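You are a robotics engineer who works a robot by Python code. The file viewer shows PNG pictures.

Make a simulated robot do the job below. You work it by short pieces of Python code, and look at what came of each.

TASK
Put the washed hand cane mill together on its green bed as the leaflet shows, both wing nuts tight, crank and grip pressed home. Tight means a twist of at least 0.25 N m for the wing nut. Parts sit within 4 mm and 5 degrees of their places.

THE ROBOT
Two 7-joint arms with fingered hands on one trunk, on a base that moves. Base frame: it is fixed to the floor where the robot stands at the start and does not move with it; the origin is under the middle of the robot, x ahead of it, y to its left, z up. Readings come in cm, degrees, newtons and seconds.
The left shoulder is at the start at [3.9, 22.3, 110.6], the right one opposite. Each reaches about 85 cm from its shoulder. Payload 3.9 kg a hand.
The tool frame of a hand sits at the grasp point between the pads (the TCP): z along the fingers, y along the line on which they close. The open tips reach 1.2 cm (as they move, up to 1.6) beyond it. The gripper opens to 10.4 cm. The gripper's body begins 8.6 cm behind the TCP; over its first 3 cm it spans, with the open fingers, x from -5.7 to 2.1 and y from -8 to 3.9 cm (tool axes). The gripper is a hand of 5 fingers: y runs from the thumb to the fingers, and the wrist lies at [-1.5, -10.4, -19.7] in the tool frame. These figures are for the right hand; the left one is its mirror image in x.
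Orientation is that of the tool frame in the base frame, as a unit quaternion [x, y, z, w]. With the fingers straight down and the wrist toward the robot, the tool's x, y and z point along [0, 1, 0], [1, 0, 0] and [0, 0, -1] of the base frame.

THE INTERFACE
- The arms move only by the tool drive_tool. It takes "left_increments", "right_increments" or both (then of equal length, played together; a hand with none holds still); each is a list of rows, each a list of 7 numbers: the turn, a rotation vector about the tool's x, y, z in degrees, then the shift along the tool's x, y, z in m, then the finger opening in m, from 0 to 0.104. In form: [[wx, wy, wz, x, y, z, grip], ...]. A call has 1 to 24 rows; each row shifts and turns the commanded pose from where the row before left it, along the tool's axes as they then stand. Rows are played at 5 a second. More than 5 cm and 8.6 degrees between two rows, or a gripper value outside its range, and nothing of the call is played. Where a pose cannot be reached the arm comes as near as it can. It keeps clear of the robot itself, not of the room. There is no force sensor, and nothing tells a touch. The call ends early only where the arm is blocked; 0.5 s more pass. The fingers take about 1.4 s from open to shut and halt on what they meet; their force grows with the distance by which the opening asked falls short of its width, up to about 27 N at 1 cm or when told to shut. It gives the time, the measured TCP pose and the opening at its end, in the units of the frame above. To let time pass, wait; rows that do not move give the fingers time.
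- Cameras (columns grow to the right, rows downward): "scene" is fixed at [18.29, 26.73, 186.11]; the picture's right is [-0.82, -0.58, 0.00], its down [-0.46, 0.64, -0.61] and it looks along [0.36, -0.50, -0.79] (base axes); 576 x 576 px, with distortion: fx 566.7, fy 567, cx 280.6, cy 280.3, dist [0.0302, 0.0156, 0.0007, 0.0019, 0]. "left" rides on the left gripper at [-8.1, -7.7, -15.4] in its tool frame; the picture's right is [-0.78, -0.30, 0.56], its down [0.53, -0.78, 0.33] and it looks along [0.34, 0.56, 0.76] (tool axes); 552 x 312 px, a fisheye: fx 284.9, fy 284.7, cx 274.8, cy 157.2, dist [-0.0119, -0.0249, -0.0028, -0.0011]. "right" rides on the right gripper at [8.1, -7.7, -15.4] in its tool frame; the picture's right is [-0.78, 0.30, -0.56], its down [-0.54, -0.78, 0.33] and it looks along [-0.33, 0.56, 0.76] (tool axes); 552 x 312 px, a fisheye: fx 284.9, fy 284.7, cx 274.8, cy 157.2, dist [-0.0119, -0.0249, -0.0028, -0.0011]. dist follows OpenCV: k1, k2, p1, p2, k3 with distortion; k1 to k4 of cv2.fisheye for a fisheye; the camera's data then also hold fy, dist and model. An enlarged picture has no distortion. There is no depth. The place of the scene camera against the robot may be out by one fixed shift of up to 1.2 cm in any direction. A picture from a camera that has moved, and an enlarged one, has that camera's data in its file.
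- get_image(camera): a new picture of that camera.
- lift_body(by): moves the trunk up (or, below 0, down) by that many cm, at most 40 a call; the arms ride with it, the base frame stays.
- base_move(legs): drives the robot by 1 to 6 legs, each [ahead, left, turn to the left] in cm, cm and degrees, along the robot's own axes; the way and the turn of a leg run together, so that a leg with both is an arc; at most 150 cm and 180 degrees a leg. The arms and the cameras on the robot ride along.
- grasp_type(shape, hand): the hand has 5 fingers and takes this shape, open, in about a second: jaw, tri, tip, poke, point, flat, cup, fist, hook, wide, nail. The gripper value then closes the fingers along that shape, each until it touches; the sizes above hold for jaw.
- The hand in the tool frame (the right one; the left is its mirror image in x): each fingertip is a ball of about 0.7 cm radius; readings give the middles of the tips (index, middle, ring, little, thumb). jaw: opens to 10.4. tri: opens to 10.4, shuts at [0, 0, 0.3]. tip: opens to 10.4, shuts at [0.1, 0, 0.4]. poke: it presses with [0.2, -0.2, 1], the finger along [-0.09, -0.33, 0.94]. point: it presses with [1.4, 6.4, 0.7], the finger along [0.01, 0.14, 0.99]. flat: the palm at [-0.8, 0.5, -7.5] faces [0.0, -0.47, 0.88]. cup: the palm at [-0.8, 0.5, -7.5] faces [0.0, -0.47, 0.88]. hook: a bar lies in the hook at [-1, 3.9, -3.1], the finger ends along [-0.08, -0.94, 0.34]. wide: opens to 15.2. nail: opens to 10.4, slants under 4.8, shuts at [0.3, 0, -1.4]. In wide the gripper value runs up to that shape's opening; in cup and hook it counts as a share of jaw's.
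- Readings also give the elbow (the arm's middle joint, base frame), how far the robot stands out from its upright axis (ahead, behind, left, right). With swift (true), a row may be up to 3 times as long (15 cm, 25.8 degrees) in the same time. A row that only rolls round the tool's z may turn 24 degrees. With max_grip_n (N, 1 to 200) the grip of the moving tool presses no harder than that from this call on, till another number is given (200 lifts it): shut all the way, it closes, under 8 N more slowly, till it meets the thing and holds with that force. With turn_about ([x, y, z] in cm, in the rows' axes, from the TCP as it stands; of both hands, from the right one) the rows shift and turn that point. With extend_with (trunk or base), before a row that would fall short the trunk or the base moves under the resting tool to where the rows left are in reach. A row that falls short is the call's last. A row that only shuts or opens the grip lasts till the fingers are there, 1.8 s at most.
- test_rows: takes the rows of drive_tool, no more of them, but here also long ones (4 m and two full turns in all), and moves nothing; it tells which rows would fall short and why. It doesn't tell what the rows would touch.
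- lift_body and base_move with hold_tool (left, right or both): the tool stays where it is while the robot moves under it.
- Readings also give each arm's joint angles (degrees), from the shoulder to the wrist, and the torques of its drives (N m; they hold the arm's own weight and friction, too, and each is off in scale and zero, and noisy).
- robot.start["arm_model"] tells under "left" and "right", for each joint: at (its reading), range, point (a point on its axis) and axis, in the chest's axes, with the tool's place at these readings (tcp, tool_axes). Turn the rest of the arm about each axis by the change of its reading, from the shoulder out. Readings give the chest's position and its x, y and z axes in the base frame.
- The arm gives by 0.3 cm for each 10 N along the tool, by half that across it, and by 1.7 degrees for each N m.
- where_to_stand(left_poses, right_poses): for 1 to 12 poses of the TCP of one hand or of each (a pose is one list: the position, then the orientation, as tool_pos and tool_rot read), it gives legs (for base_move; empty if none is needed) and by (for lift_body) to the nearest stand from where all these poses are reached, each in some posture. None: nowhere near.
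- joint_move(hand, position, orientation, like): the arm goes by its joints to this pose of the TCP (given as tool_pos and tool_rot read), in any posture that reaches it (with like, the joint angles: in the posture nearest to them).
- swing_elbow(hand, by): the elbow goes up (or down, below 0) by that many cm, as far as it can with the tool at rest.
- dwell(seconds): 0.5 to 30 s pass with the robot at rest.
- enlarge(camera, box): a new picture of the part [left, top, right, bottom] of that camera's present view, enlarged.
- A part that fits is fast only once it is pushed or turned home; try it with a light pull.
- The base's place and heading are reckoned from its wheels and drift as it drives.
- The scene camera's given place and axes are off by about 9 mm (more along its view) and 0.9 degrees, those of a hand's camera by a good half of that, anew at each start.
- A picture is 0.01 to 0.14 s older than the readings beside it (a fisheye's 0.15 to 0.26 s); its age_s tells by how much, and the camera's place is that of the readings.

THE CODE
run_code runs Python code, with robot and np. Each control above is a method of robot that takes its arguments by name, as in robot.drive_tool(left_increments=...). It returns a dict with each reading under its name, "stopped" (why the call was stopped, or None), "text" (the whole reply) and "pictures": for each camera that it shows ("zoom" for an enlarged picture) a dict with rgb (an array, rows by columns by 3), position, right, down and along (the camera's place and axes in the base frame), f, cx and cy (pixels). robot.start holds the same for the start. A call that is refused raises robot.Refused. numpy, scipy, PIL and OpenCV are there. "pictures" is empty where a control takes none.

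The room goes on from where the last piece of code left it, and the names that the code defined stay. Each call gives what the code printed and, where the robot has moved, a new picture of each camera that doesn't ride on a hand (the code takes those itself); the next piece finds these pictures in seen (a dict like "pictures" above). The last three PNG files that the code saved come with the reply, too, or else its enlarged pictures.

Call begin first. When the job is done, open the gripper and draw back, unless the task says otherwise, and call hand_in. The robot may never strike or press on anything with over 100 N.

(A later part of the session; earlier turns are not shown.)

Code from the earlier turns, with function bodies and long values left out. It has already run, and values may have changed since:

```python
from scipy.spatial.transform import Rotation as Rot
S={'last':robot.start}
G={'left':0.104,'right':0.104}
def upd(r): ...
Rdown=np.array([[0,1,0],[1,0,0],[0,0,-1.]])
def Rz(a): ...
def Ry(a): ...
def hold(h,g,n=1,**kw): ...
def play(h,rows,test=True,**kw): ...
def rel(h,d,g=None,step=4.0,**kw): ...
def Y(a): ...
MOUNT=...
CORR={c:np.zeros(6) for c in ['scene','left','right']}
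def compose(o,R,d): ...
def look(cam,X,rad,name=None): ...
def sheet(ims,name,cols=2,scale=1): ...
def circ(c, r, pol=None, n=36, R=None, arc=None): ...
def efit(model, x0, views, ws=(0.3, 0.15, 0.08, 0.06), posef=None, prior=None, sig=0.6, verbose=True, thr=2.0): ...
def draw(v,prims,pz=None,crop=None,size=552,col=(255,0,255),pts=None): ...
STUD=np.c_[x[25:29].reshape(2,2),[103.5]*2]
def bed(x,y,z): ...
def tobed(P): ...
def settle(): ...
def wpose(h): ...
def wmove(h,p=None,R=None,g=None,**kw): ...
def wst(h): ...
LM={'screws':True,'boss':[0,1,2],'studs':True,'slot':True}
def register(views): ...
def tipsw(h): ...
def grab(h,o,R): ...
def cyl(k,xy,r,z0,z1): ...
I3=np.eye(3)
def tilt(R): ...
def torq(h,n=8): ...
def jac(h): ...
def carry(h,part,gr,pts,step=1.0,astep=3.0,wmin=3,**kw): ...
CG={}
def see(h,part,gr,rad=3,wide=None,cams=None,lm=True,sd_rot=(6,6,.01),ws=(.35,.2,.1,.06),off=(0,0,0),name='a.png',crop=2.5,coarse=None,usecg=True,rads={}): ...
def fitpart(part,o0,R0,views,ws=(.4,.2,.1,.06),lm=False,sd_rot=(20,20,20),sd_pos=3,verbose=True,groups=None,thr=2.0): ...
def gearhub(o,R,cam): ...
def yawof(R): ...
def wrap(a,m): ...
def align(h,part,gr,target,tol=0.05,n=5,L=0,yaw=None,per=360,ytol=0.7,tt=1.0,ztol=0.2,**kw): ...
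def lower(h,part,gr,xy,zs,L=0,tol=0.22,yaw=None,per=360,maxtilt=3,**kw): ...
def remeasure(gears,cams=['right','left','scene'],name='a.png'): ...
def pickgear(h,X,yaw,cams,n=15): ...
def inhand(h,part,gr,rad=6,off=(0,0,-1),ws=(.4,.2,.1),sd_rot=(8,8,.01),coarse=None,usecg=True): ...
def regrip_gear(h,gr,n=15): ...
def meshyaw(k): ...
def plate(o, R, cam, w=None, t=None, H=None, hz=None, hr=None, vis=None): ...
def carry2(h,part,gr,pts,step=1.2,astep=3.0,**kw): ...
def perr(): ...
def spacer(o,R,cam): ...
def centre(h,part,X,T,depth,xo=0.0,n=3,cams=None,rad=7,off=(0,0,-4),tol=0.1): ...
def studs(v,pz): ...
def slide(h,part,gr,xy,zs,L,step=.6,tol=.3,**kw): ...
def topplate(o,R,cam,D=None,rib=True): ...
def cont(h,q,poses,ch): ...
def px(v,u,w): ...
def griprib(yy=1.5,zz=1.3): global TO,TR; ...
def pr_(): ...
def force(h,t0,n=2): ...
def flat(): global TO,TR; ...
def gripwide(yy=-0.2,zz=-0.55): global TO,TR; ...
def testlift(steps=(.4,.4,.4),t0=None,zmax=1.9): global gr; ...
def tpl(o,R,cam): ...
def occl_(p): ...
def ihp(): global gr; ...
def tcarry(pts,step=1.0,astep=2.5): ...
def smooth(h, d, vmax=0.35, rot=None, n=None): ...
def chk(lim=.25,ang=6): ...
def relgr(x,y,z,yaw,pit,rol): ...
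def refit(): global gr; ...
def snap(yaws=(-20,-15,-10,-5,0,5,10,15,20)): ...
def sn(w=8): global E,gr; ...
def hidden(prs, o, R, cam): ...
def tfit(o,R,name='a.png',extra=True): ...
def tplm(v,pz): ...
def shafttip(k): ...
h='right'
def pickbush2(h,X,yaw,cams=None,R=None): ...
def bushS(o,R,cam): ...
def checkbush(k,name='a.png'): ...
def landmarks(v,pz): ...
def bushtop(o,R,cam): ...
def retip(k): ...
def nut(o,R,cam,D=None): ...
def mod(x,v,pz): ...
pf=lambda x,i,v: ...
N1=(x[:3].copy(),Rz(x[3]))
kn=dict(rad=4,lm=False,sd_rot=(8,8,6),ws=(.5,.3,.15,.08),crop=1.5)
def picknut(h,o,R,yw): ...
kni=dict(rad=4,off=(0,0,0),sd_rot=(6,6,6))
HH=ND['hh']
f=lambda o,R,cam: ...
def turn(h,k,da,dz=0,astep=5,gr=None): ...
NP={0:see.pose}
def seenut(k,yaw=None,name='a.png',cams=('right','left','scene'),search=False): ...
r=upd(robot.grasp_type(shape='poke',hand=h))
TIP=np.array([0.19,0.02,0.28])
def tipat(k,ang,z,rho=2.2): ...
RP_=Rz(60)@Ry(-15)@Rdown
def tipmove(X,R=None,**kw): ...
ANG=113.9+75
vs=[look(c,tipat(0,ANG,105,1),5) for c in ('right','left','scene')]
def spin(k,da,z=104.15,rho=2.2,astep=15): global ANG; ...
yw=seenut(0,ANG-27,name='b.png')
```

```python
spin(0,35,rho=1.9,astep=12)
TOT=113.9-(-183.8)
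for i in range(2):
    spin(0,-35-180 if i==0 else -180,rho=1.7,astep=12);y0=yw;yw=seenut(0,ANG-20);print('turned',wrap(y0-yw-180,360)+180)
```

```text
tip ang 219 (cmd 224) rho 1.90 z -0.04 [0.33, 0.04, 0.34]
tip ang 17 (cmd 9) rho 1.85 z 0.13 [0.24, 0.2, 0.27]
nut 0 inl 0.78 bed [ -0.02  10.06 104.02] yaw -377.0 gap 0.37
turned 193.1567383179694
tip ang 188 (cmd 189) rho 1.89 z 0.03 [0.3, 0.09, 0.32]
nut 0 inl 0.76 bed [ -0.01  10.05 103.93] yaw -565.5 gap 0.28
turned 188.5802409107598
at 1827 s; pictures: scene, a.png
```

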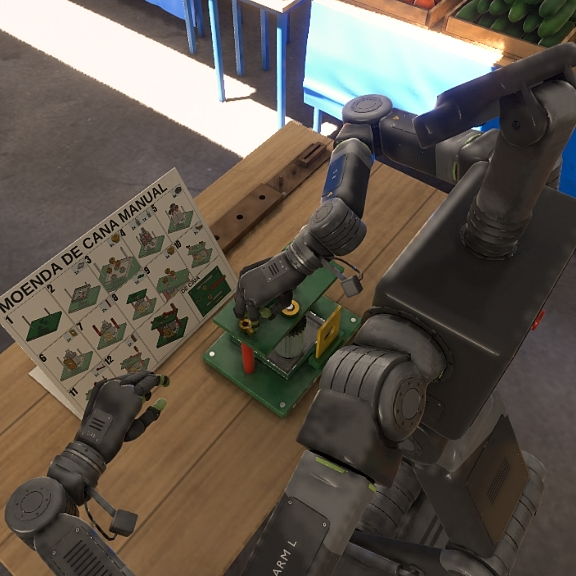

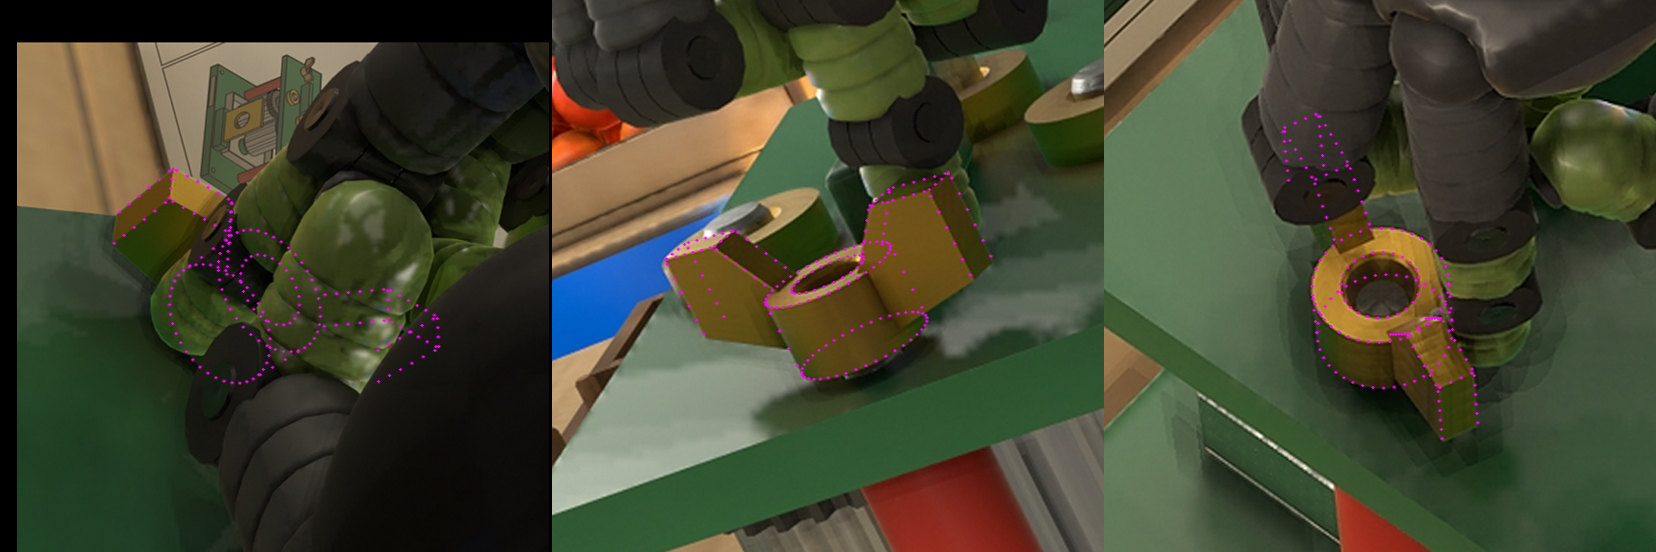

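```python
for i in range(9):
    gap=NP[0][0][2]-HH-102.37;da=180 if gap>0.13 else 60
    spin(0,-da,z=104.05,rho=1.7,astep=12);y0=yw;yw=seenut(0,ANG-30);d=wrap(y0-yw-da,360)+da;print('turned',d)
    if d<da-25: break
```

```text
tip ang 22 (cmd 9) rho 2.09 z 0.12 [0.25, 0.35, 0.36]
nut 0 inl 0.78 bed [ -0.02  10.07 103.87] yaw -726.1 gap 0.22
turned 160.5660886105917
tip ang 194 (cmd 189) rho 1.70 z 0.16 [0.18, 0.26, 0.38]
nut 0 inl 0.76 bed [ -0.02  10.06 103.79] yaw -924.5 gap 0.14
turned 198.346920789892
tip ang 25 (cmd 9) rho 1.87 z 0.26 [0.19, 0.39, 0.39]
nut 0 inl 0.78 bed [ -0.02  10.07 103.73] yaw -1085.8 gap 0.08
turned 161.3378862896119
tip ang 325 (cmd 309) rho 1.71 z 0.29 [0.19, 0.4, 0.34]
nut 0 inl 0.80 bed [ -0.01  10.06 103.7 ] yaw -1144.3 gap 0.05
turned 58.49039321199871
tip ang 261 (cmd 249) rho 1.74 z 0.49 [0.17, 0.06, 0.31]
nut 0 inl 0.81 bed [ -0.01  10.06 103.68] yaw -1213.6 gap 0.03
turned 69.34469008433643
tip ang 220 (cmd 189) rho 1.48 z 0.34 [0.23, -0.1, 0.26]
nut 0 inl 0.79 bed [ -0.01  10.06 103.67] yaw -1261.0 gap 0.02
turned 47.39675621104993
tip ang 159 (cmd 129) rho 3.03 z 0.18 [0.28, -0.55, 0.15]
nut 0 inl 0.69 bed [ -0.03  10.05 103.65] yaw -1320.5 gap 0.00
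turned 59.5160433187375
tip ang 131 (cmd 69) rho 2.70 z 0.41 [0.42, -0.87, -0.03]
nut 0 inl 0.68 bed [ -0.03  10.11 103.68] yaw -1392.4 gap 0.03
turned 71.82312657874695
STOPPED stopped in row 3 (right hand): the arm was blocked; the commanded pose is now the measured one
Traceback (most recent call last):
  File "code218", line 3, in <module>
    spin(0,-da,z=104.05,rho=1.7,astep=12);y0=yw;yw=seenut(0,ANG-30);d=wrap(y0-yw-da,360)+da;print('turned',d)
    ~~~~^^^^^^^^^^^^^^^^^^^^^^^^^^^^^^^^^
  File "code216", line 8, in spin
    r=play(h,[[float(x) for x in r] for r in rows]);ANG+=da
  File "code14", line 15, in play
    if r['stopped']: print('STOPPED',r['stopped']); raise RuntimeError('stopped')
                                                    ^^^^^^^^^^^^^^^^^^^^^^^^^^^^^
RuntimeError: stopped
at 1850 s; pictures: scene, a.png
```

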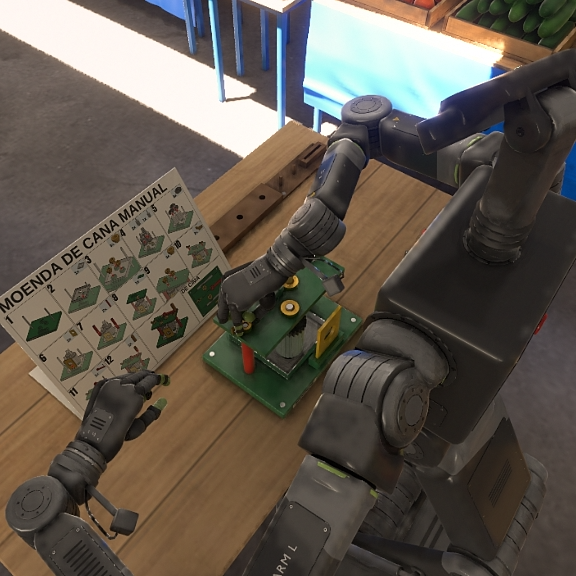

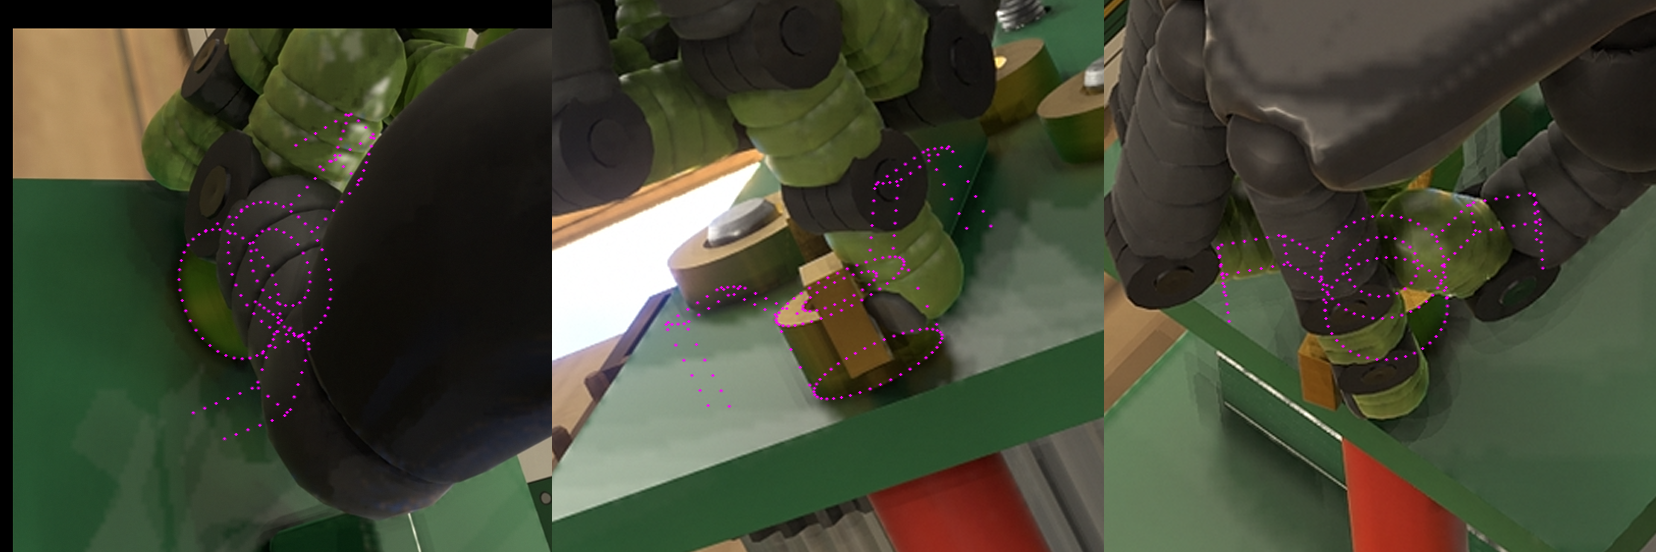

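```python
print(S['last']['text'][:1500])
t1=torq(h,3);J=jac(h);wst(h);tp=tipsw(h)[0];print('tip',tp-NP[0][0],S['last'][h+'_fingertips'])
```

```text
time_s: 1850.2
left_tool_pos: [56.08, 5.17, 107.8]
left_tool_rot: [0.901, 0.114, -0.024, 0.418]
left_grip_width: 2.09
left_shape: tip
left_fingertips: [[-0.01, 1.6, 0.42], [0.93, -0.42, -4.75], [2.5, -0.68, -5.63], [3.57, -0.8, -6.1], [-0.01, -1.74, 0.3]]
left_joint angles: [-31.8, 72.8, 22.0, 101.2, 161.2, -74.9, -88.7]
left_joint torques: [3.86, 12.44, 5.77, 2.63, 0.85, -0.25, -0.08]
left_elbow: [24.54, 26.95, 117.37]
right_tool_pos: [55.12, -11.95, 104.27]
right_tool_rot: [0.237, 0.963, 0.132, 0.01]
right_grip_width: 0.02
right_shape: poke
right_fingertips: [[0.26, 0.04, 0.26], [-0.87, -0.45, -4.7], [-2.54, -0.64, -5.48], [-3.83, -0.77, -6.22], [0.58, -0.33, -4.17]]
right_joint angles: [75.8, 15.3, -89.2, 125.9, 37.0, -60.2, 57.4]
right_joint torques: [15.94, 6.65, 11.29, -10.16, -2.79, -3.71, -0.8]
right_elbow: [58.35, -55.46, 118.21]
right joints allow a turn about the tool's z of: [110.0, -40.0]
trunk travel left (down, up): [-37.3, 1.9]
robot x, y, heading: [26.26, -26.93, -0.0]
stands out: [39.0, 31.8, 60.5, 35.0]
chest position: [23.27, -26.53, 125.87]
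chest axes: [[1.0, -0.0016, -0.0004], [0.0016, 1.0, -0.0014], [0.0004, 0.0014, 1.0]]
stopped in row 3 (right hand): the arm was blocked; the commanded pose is now the measured one
right W [ 54.92 -11.78 104.34] ypr [ 61.69 -15.07   1.8 ] w 0.02 q [ 76.  15. -89. 126.  36. -61.  58.] el [ 59. -55. 118.]
tip [-0.17  1.92  0.32] [[0.08, -0.03, 0.35], [-0.87, -0.45, -4.7], [-2.54, -0.64, -5.48], [-3.83, -0.77, -6.22], [0.58, -0.33, -4.17]]
at 1852 s; pictures: scene
```

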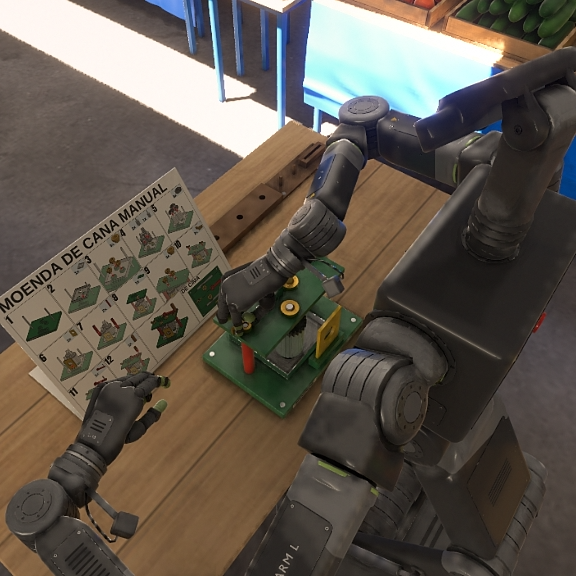

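```python
for i in range(4):
    rel(h,[-0.4,-0.05,0],step=.2);t=torq(h,2);print(t,(tipsw(h)[0]-NP[0][0]).round(2))
W=np.array([1,1,1,1.5,2,4,4.]);A=np.r_[J.T*W[:,None],np.diag([.02,.02,.02,.5,.5,.5])]
F=np.linalg.lstsq(A,np.r_[(t1-t)*W,np.zeros(6)],rcond=None)[0];print('F',F)
rel(h,[0,0,5],step=1);wmove(h,[57,-20,112],Y(60));yw=seenut(0,90,search=True)
```

```text
[13.56  1.1  11.42 -2.39 -1.54 -0.52 -0.28] [-0.29  1.93  0.2 ]
[12.45 -0.38  9.95 -0.12 -0.95  0.03 -0.14] [-0.27  2.23  0.38]
[11.63 -1.28  8.99  2.   -0.54  0.51 -0.02] [-0.81  1.64  0.41]
[11.55 -1.06  9.02  2.08 -0.53  0.47 -0.04] [-1.2   1.65  0.3 ]
F [16.08  7.54  0.53 -1.74  0.83  0.07]
nut 0 inl 0.86 bed [ -0.01  10.07 103.67] yaw 71.8 gap 0.02
at 1863 s; pictures: scene, a.png
```

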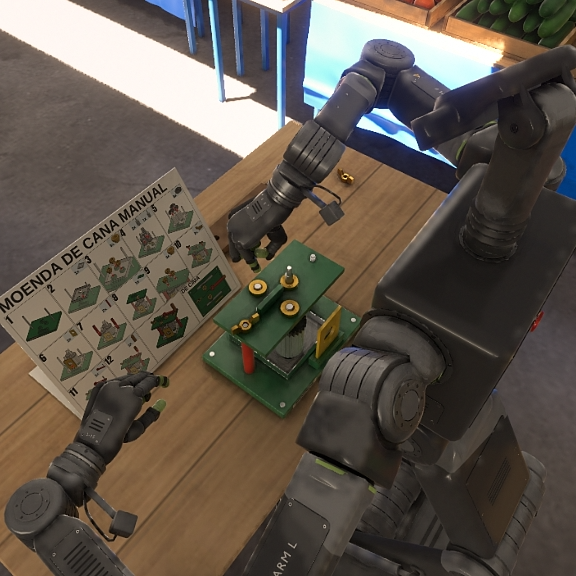

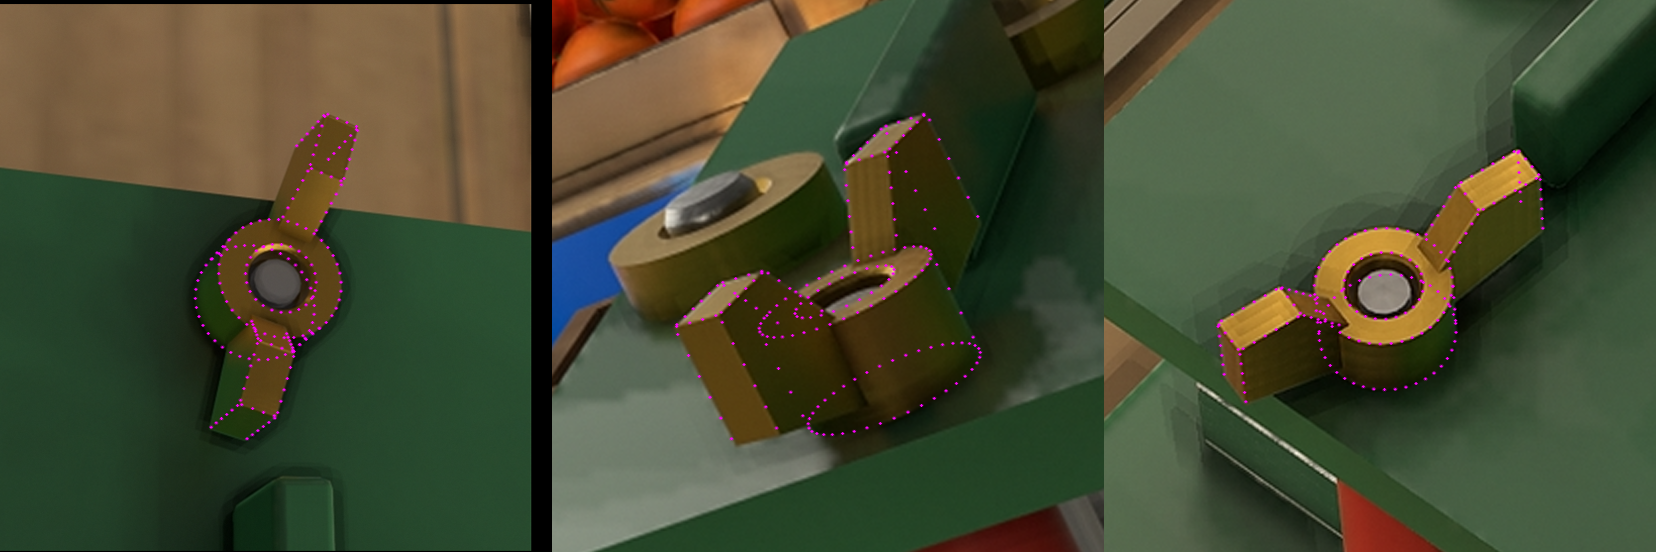

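```python
dt=t1-t;print(dt);print(J.round(3))
for dz in (0,.5,1,2,4):
    r_=np.array([0,0,dz])/100;Jp=J[:3]+np.cross(J[3:].T,r_).T
    F,res_,_,_=np.linalg.lstsq(Jp.T*W[:,None],dt*W,rcond=None);print(dz,F,(Jp.T@F-dt).round(2))
print(S['last']['robot x, y, heading'],S['last']['chest position'])
```

```text
[ 2.51  3.38  2.22 -7.15 -1.54 -1.92 -0.35]
[[ 0.21  0.36  0.14 -0.42 -0.17 -0.13 -0.03]
 [ 0.   -0.32  0.14  0.   -0.05  0.15  0.02]
 [ 0.28 -0.09  0.42  0.1  -0.1   0.1   0.01]
 [-0.   -0.24  0.94  0.24 -0.34  0.73  0.35]
 [-1.   -0.   -0.26 -0.01  0.94  0.2   0.71]
 [ 0.   -0.97 -0.23  0.97  0.09  0.65 -0.61]]
0 [15.11  3.26 -3.63] [-0.27  1.28 -1.14  0.44 -0.77  0.17 -0.02]
0.5 [15.24  3.27 -3.49] [-0.28  1.31 -1.09  0.39 -0.73  0.17  0.03]
1 [15.36  3.28 -3.34] [-0.29  1.35 -1.05  0.35 -0.69  0.18  0.08]
2 [15.59  3.3  -3.06] [-0.32  1.4  -0.97  0.28 -0.6   0.18  0.18]
4 [15.97  3.39 -2.53] [-0.41  1.48 -0.83  0.15 -0.39  0.22  0.38]
[26.19, -26.89, 0.1] [23.44, -26.28, 125.78]
at 1863 s; pictures: none, as the robot has not moved
```

```python
def pforce(t0,n=2):
    t=torq(h,n);J=jac(h);W=np.array([1,1,1,1.5,2,4,4.])
    return np.linalg.lstsq(J[:3].T*W[:,None],(t-t0)*W,rcond=None)[0]
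def proof(k,wing,target=0.33,xn=2.0,z=103.95,step=.15,nmax=16):
    o=NP[k][0];u=np.array([np.cos(np.radians(wing)),np.sin(np.radians(wing)),0]);n=np.array([-u[1],u[0],0])
    X=np.r_[o[:2],z]+u*xn+n*1.35
    tipmove(X+[0,0,3.5],step=2);tipmove(X,step=.7);settle();t0=torq(h,4);tq=0
    for i in range(nmax):
        tp=tipsw(h)[0]-o;rad=tp[:2]@u[:2]
        P=wpose(h)[0]
        play(h,[[0,0,0,*(wpose(h)[1].T@(-n*step*(2 if abs(tq)<.05 else 1)+u*np.clip(.5*(xn-rad),-.15,.15))/100),G[h]]]);F=pforce(t0);tp=tipsw(h)[0]-o
        tq=-(tp[0]*F[1]-tp[1]*F[0])/100
        print(i,'F',F.round(1),'tip xn %.2f yn %.2f'%(tp@u,tp@n),'twist %.2f'%tq,S['last'][h+'_fingertips'][0])
        if tq>target or np.linalg.norm(F)>30 or tp@u>2.75: break
    tipmove(tipsw(h)[0]+n*1.6,step=.4);rel(h,[0,0,5],step=1.5);return tq
proof(0,yw);wmove(h,[57,-20,112],Y(60));yw=seenut(0,yw,search=True)
```

```text
0 F [ 1.2 -2.   0.6] tip xn 2.03 yn 1.05 twist 0.02 [0.33, -0.06, 0.26]
1 F [ 4.7 -1.1 -0.3] tip xn 2.04 yn 0.85 twist 0.10 [0.13, 0.06, 0.23]
2 F [ 7.2 -3.3 -1. ] tip xn 2.11 yn 0.97 twist 0.16 [0.25, 0.1, 0.35]
3 F [ 8.  -4.9 -1.5] tip xn 1.54 yn 0.94 twist 0.12 [0.33, -0.41, 0.05]
4 F [ 7.3 -3.6 -1. ] tip xn 1.29 yn 1.01 twist 0.09 [0.43, -0.86, -0.08]
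5 F [ 9.4 -1.6 -1.5] tip xn 1.22 yn 0.75 twist 0.13 [0.36, -0.88, -0.11]
6 F [10.8 -0.3  0. ] tip xn 1.23 yn 0.93 twist 0.16 [0.41, -1.04, -0.22]
7 F [15.6  3.1 -0.6] tip xn 1.21 yn 0.93 twist 0.24 [0.4, -1.02, -0.19]
8 F [18.7  3.6 -1.3] tip xn 1.29 yn 1.06 twist 0.31 [0.51, -1.02, -0.39]
9 F [21.6  4.4 -1.6] tip xn 1.42 yn 1.00 twist 0.38 [0.5, -1.06, -0.36]
nut 0 inl 0.88 bed [ -0.01  10.07 103.67] yaw 71.7 gap 0.02
at 1891 s; pictures: scene, a.png
```

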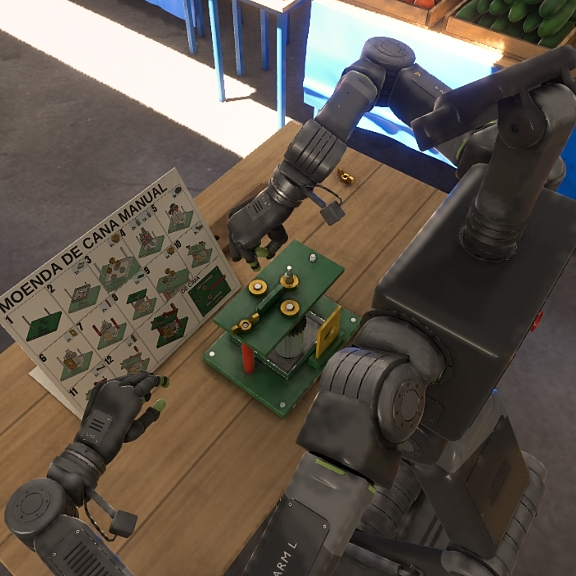

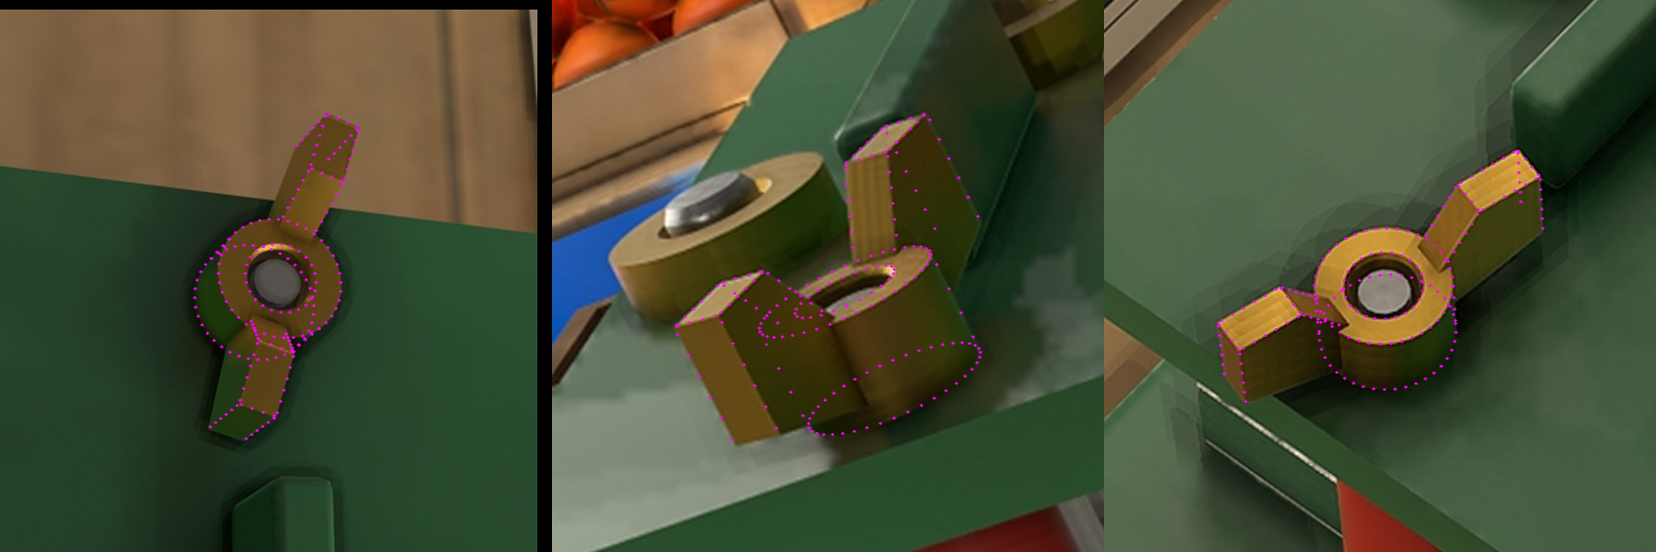

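```python
cyl('nut0',STUD[0],2.7,102.4,104.7)
wmove(h,[64,-45,112],Y(65));r=upd(robot.grasp_type(shape='tri',hand=h));hold(h,0.034,5)
wmove(h,[70,-70,98],Y(74));
def picknut(h,o,R,yw):
    CG.pop(h,None);X=o-[0,0,.12]
    wmove(h,X+[0,0,3],Y(yw),0.034,step=1.5);settle()
    for i in range(4):
        a=[look(c,o,4) for c in (h,'scene')];o2,R2=fitpart(nut,o,R,a,sd_rot=(.3,.3,3),ws=(.35,.2,.1,.06) if i==0 else (.2,.1,.06),verbose=False);p,T=wpose(h)
        if i==0 or np.linalg.norm(o2-o)<.25: o,R=o2,R2
        oc,Rc=a[0].pose();tm,Rm=compose(*MOUNT[h],CORR[h]);oi=tm+Rm@(Rc.T@(o2-oc))
        e=o-[0,0,.15]-p+T[:,0]*0.05;print('inl %.2f'%efit.inl,o2,e,'cam in-hand',oi)
        if i>0: e=.5*(e+T@(oi-[-.03,0,-.15]))
        if np.abs(e).max()<.1: break
        rel(h,e*(1 if i==0 else .8)+([0,0,.1] if i==0 else [0,0,0]),step=.5);settle()
    gr=grab(h,o,R)
    hold(h,0.021,3,max_grip_n=12);hold(h,0.009,5);upd(robot.dwell(seconds=1));print(S['last'][h+'_grip_width'],S['last'][h+'_fingertips'])
    smooth(h,[0,0,1.5],vmax=.3)
    return see(h,nut,gr,**kn)
gr=picknut(h,*N1,74)
```

```text
inl 0.81 [ 70.   -72.31  87.45] [-0.15 -0.21 -3.11] cam in-hand [-0.05 -0.04  2.99]
inl 0.84 [ 69.98 -72.28  87.48] [0.04 0.01 0.02] cam in-hand [-0.2   0.12  0.  ]
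inl 0.65 [ 70.   -72.24  87.53] [-0.08 -0.11 -0.05] cam in-hand [-0.04 -0.02 -0.06]
1.3 [[0.9, 1.3, 0.27], [-0.85, 1.49, 0.52], [-2.54, -0.34, -6.56], [-3.76, -0.56, -7.12], [0.11, -1.34, 0.3]]
n 231 inl 0.68 bed [ 16.6  -48.09  88.92] tilt [1.66 1.33] yaw -17.0 in hand [-0.11 -0.04 -0.05] dev [-0.12  0.01 -0.04  0.03 -0.04  0.02]
at 1912 s; pictures: scene, a.png
```

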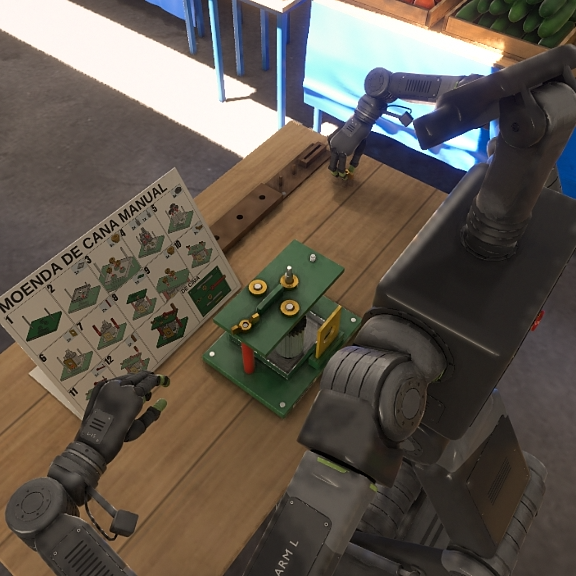

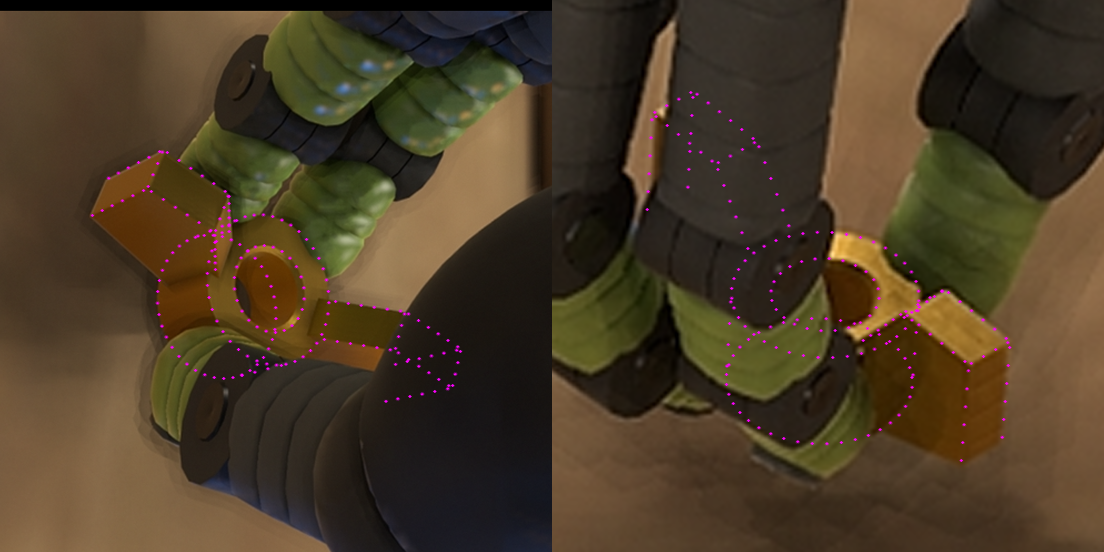

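```python
gr=carry(h,nut,gr,[([69,-68,94],Y(74)),([65,-50,100],Y(74))],step=1.0,astep=4,wmin=.9,**kni)
r=upd(robot.base_move(legs=[[-10,3,0]],hold_tool='both'));print(r['stopped']);wst('left');wst('right')
gr=carry(h,nut,gr,[([62,-42,110],Y(74)),([58,-36,112],Y(70))],step=1.0,astep=4,wmin=.9,**kni)
V=[look('right',bed(-2,0,97),14),look('left',bed(0,0,97),14)]
register(V);sheet([draw(v,[dict(P=p['P'][p.get('mask',slice(None))]) for p in landmarks(v,v.pose()) if np.any(p.get('mask',True))]) for v in V],'a.png')
```

```text
t 1912.8 w 1.31 inl 0.62 in hand [-0.17  0.15 -0.07] axis [0.06 2.2 ]
  t 1915.2 w 1.25 inl 0.57 in hand [-0.21  0.12 -0.06] axis [-1.68  1.03]
  t 1920.3 w 1.25 inl 0.63 in hand [-0.18  0.11 -0.06] axis [-0.44  1.03]
None
left W [ 55.54   5.46 107.6 ] ypr [-69.8  -48.33 -12.41] w 2.09 q [ 17.  65. -17.  88. 151. -75. -80.] el [ 23.  28. 113.]
right W [ 64.67 -49.99  99.73] ypr [73.98 -0.95 -1.83] w 1.25 q [ 72.  59. -75.  88. 110. -62. -55.] el [ 35. -73. 121.]
  t 1923.9 w 1.25 inl 0.52 in hand [-0.19  0.22  0.12] axis [-0.47  0.6 ]
  t 1928.4 w 1.26 inl 0.72 in hand [-0.2   0.15 -0.03] axis [0.15 1.49]
  t 1931.0 w 1.4 inl 0.55 in hand [-0.34  0.23  0.12] axis [-1.18  0.26]
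fit n 516 inl 0.80 med px 0.34
blobs 1 odo [-0.03 -0.09  0.  ] dev [[-0.07 -0.02  0.05 -0.01 -0.07  0.05]
 [ 0.01  0.04  0.06 -0.06 -0.03 -0.03]]
at 1931 s; pictures: scene, a.png
```

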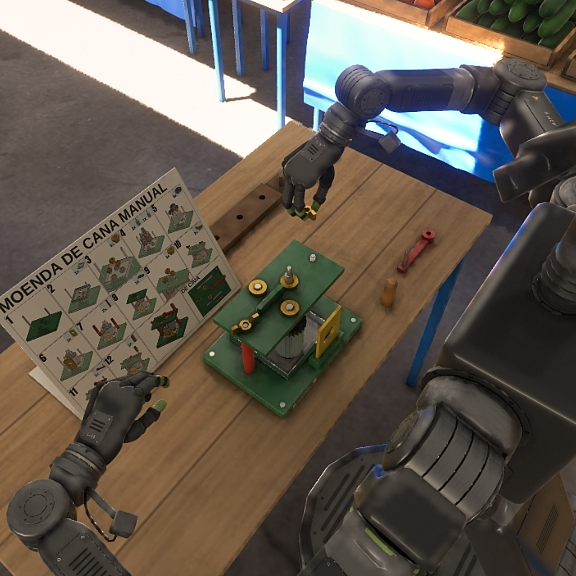

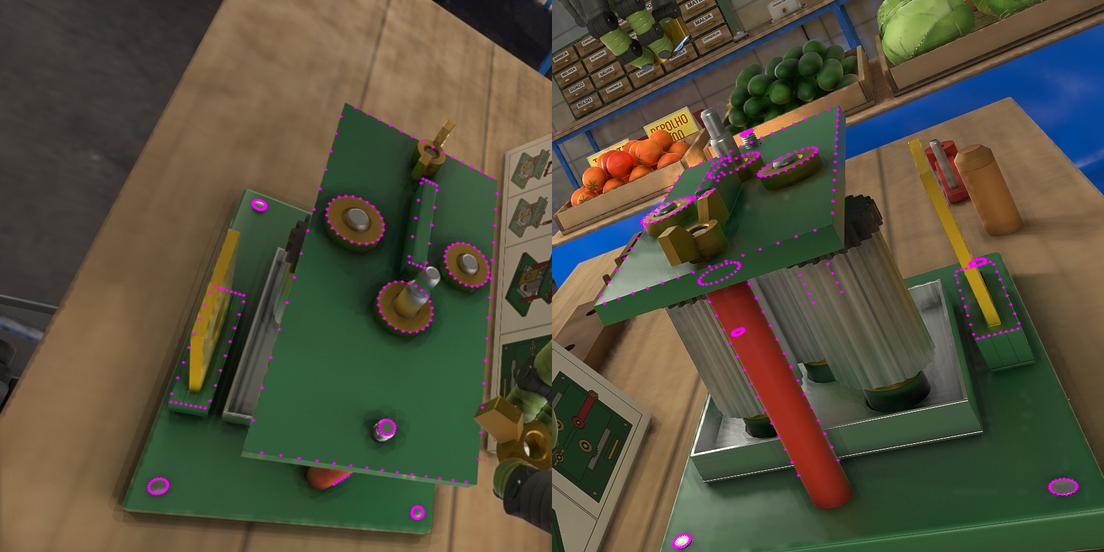

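```python
CG.pop(h,None);gr=see(h,nut,gr,**kn)
gr=carry(h,nut,gr,[([56,-35,109],Y(105)),(np.r_[STUD[1][:2],106.2],Y(135))],step=1.0,astep=4,wmin=.9,**kni)
kns=dict(rad=4,off=(0,0,-.3),cams=['right','left','scene'],wide=(bed(0,-4,102),11),sd_rot=(5,5,5),crop=1.6)
gr=see(h,nut,gr,**kns);wst(h)
a=see.views
x=efit(lambda x,v,pz:f(np.r_[STUD[1][:2]+x,103.5],I3,pz[0]),np.zeros(2),a[:2],(.15,.08),prior=lambda x:x/.1,verbose=False);print('stud offset',x,efit.inl)
LM['stips']=[]
gr=align(h,nut,gr,np.r_[STUD[1][:2],105.05],tol=0.05,n=5,L=HH,tt=1.5,**kns)
t0=torq(h,4)
```

```text
n 214 inl 0.67 bed [  3.48 -12.21 111.97] tilt [ 1.44 -1.31] yaw -22.9 in hand [-0.24  0.13  0.03] dev [-0.18 -0.02 -0.06  0.01 -0.02 -0.02]
  t 1932.2 w 1.4 inl 0.51 in hand [-0.31  0.21  0.07] axis [-1.39  0.51]
  t 1935.1 w 1.4 inl 0.66 in hand [-0.29  0.16 -0.03] axis [-0.97  1.44]
  t 1938.0 w 1.48 inl 0.61 in hand [-0.36  0.25  0.15] axis [-1.25 -0.02]
n 839 inl 0.65 bed [ -0.29 -10.1  106.16] tilt [ 0.94 -0.38] yaw 42.2 in hand [-0.25  0.37 -0.11] dev [ 0.01 -0.16  0.18  0.07  0.01  0.12]
right W [ 54.31 -34.24 106.04] ypr [135.19  -1.29  -0.78] w 1.48 q [ 77.  37. -73.  94. 118. -91. -77.] el [ 44. -64. 121.]
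stud offset [ 0.01 -0.02] 0.28
n 770 inl 0.70 bed [ -0.    -9.96 105.01] tilt [-0.88  0.63] yaw 42.6 in hand [-0.1   0.48  0.04] dev [-0.03 -0.19  0.22  0.   -0.12  0.08]
   err [0.02 0.04]
at 1942 s; pictures: scene, a.png
```

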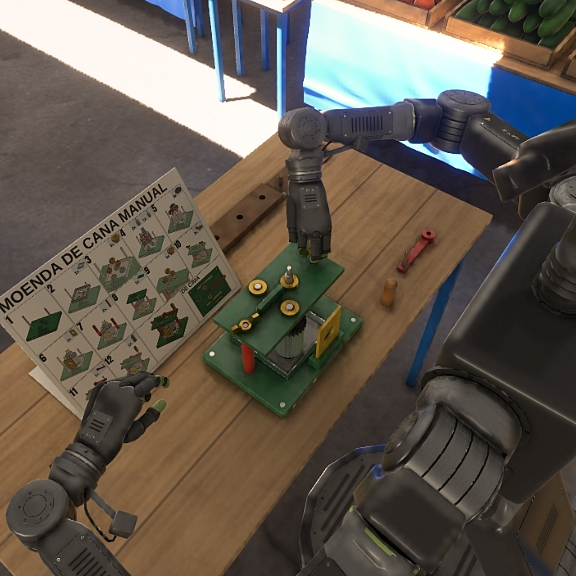

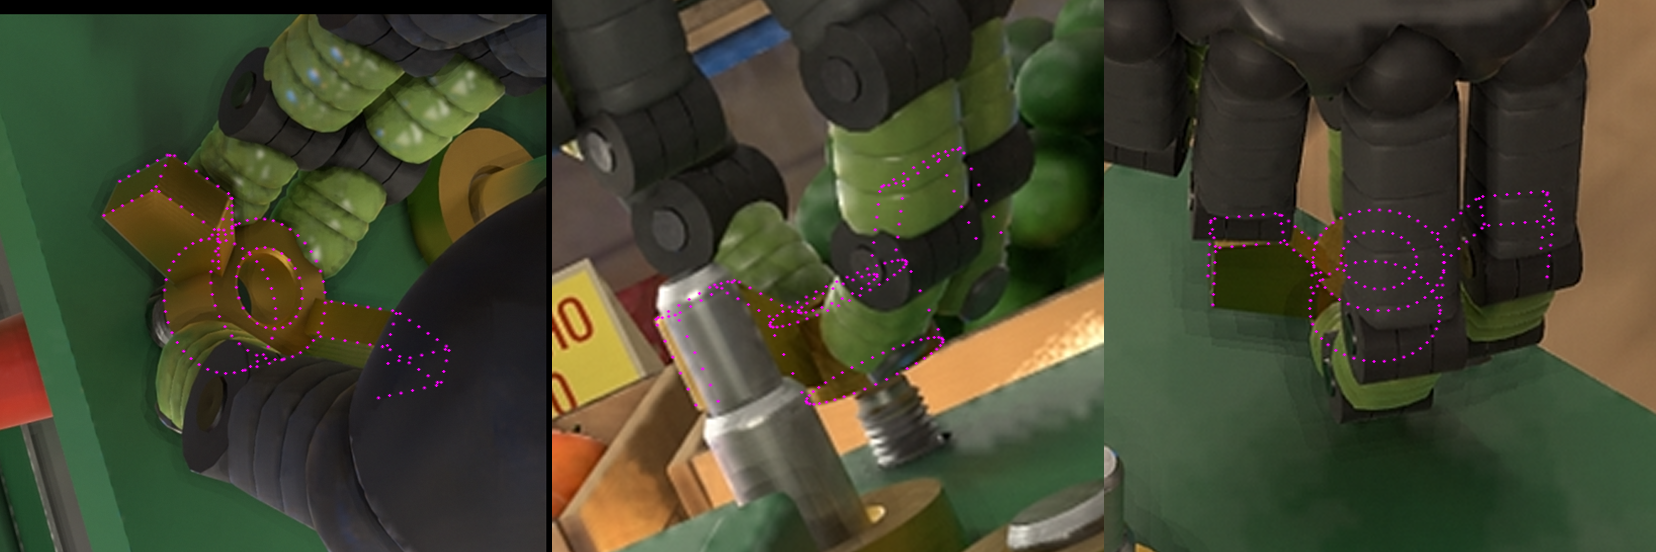

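```python
for i in range(6):
    o,R=see.pose;c=o-HH*R[:,2]
    rel(h,np.r_[.4*(STUD[1][:2]-c[:2]),-.2],step=.1);gr=see(h,nut,gr,**kns);F=pforce(t0,2);print('   TCP z %.2f'%wpose(h)[0][2],'F',F)
    if F[2]<-2.5 or see.pose[0][2]<104.0 or np.abs(tilt(see.pose[1])).max()>4: break
```

```text
n 764 inl 0.74 bed [  0.06  -9.97 104.82] tilt [-0.8   0.65] yaw 42.7 in hand [-0.21  0.35  0.01] dev [ 0.11 -0.13  0.24  0.   -0.1   0.07]
   TCP z 104.82 F [ 0.08 -0.21  0.47]
n 757 inl 0.72 bed [ -0.04  -9.94 104.63] tilt [-1.74  0.26] yaw 40.9 in hand [-0.19  0.42  0.08] dev [ 0.06 -0.12  0.33 -0.   -0.21  0.06]
   TCP z 104.70 F [-0.32  0.2  -0.27]
n 778 inl 0.72 bed [ -0.    -9.99 104.38] tilt [-2.52 -1.04] yaw 43.6 in hand [-0.26  0.42  0.04] dev [ 0.09 -0.2   0.32 -0.03 -0.14  0.11]
   TCP z 104.42 F [-2.34 -3.87 -0.15]
n 771 inl 0.73 bed [  0.04  -9.96 104.32] tilt [-0.14  0.65] yaw 43.9 in hand [-0.28  0.4  -0.05] dev [ 0.08 -0.06  0.26  0.11 -0.05  0.22]
   TCP z 104.26 F [-3.03 -4.8  -1.34]
n 772 inl 0.72 bed [  0.04  -9.96 104.31] tilt [0.05 0.45] yaw 43.9 in hand [-0.37  0.38 -0.04] dev [-0.09 -0.23  0.25  0.   -0.18  0.07]
   TCP z 104.25 F [-2.89 -4.57 -3.58]
at 1955 s; pictures: scene, a.png
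```

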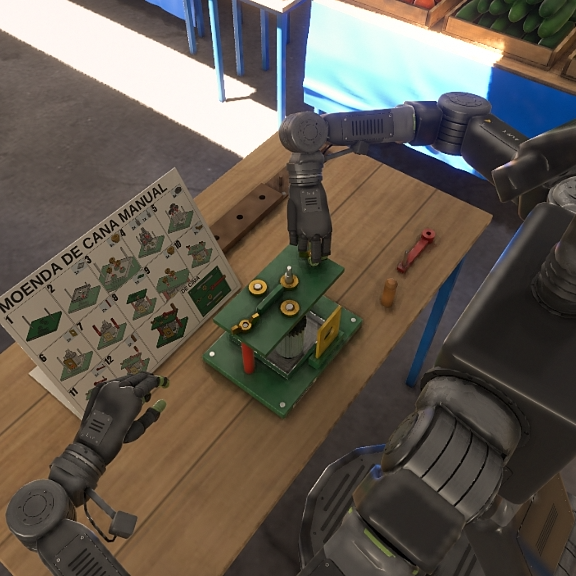

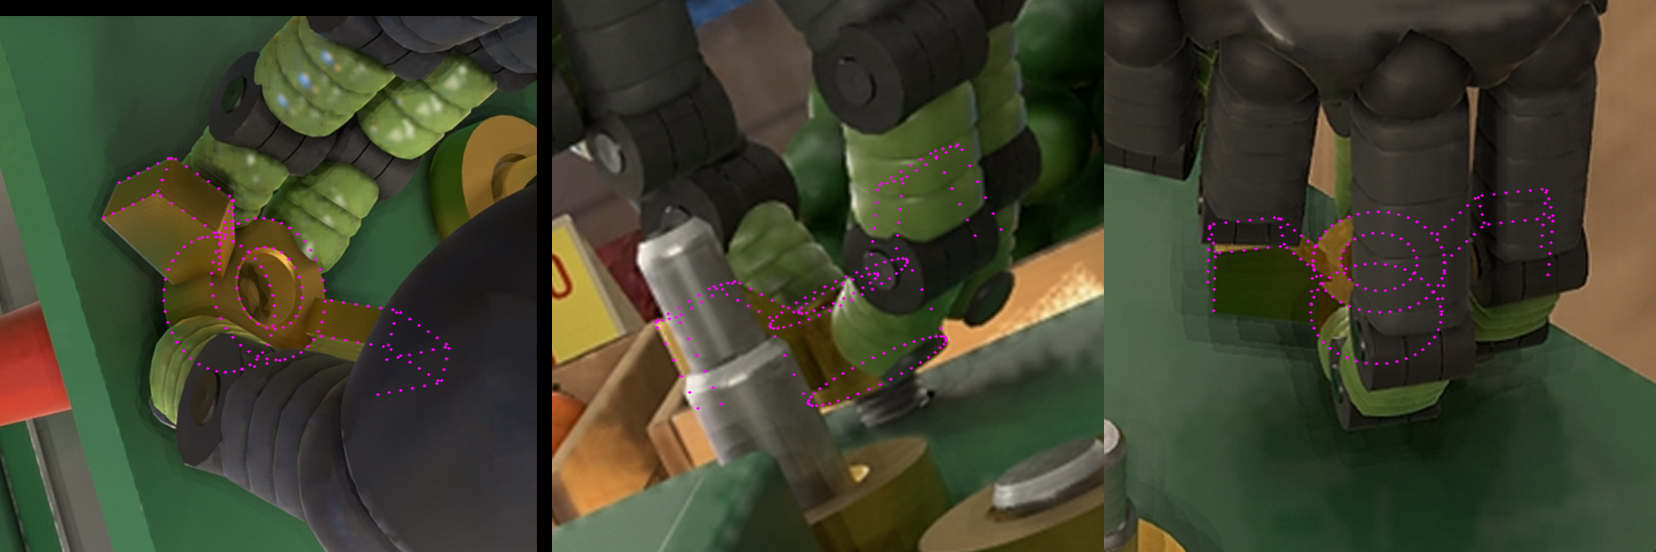

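```python
rel(h,[0.07,0.1,0],step=.1);gr=see(h,nut,gr,**kns)
for i in range(4):
    turn(h,1,-30,dz=-0.015,gr=gr);gr=see(h,nut,gr,**kns);print('    TCP',wpose(h)[0],S['last'][h+'_grip_width'],np.array(S['last'][h+'_fingertips'])[[0,1,4]].tolist())
    if efit.inl<.55 or np.abs(tilt(see.pose[1])).max()>5: break
wst(h)
```

```text
n 780 inl 0.73 bed [  0.03  -9.95 104.29] tilt [-0.22  0.42] yaw 43.7 in hand [-0.33  0.39 -0.03] dev [ 0.03 -0.18  0.35 -0.02 -0.13  0.16]
n 837 inl 0.75 bed [  0.04  -9.93 104.28] tilt [-0.14  0.27] yaw 14.9 in hand [-0.25  0.29  0.07] dev [-0.02 -0.2   0.12 -0.04 -0.08 -0.09]
    TCP [ 54.39 -33.99 104.34] 1.31 [[0.85, 1.37, 0.34], [-0.9, 1.62, 0.45], [0.09, -1.24, 0.31]]
n 891 inl 0.77 bed [  0.06  -9.99 104.24] tilt [-0.04  0.09] yaw -15.3 in hand [-0.3   0.34  0.03] dev [-0.2  -0.02 -0.    0.1  -0.09  0.01]
    TCP [ 54.19 -33.96 104.26] 1.4 [[0.85, 1.37, 0.34], [-0.9, 1.62, 0.45], [0.09, -1.24, 0.31]]
n 923 inl 0.74 bed [  0.05  -9.99 104.23] tilt [-0.05  0.05] yaw -44.0 in hand [-0.21  0.1   0.09] dev [-0.12  0.06  0.03 -0.04 -0.09 -0.04]
    TCP [ 54.34 -33.63 104.32] 1.35 [[0.85, 1.37, 0.34], [-0.93, 1.69, 0.43], [0.14, -1.2, 0.21]]
n 945 inl 0.79 bed [  0.05 -10.01 104.22] tilt [0.2  0.08] yaw -74.3 in hand [-0.18  0.24 -0.07] dev [-0.08  0.17 -0.   -0.03 -0.15 -0.01]
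    TCP [ 54.28 -33.61 104.14] 1.34 [[0.94, 1.32, 0.42], [-0.93, 1.69, 0.43], [0.05, -1.2, 0.31]]
right W [ 54.28 -33.61 104.14] ypr [15.29 -0.7  -1.48] w 1.34 q [ 74.  44. -78. 134.  45. -87.  70.] el [ 41. -67. 120.]
at 1965 s; pictures: scene, a.png
```

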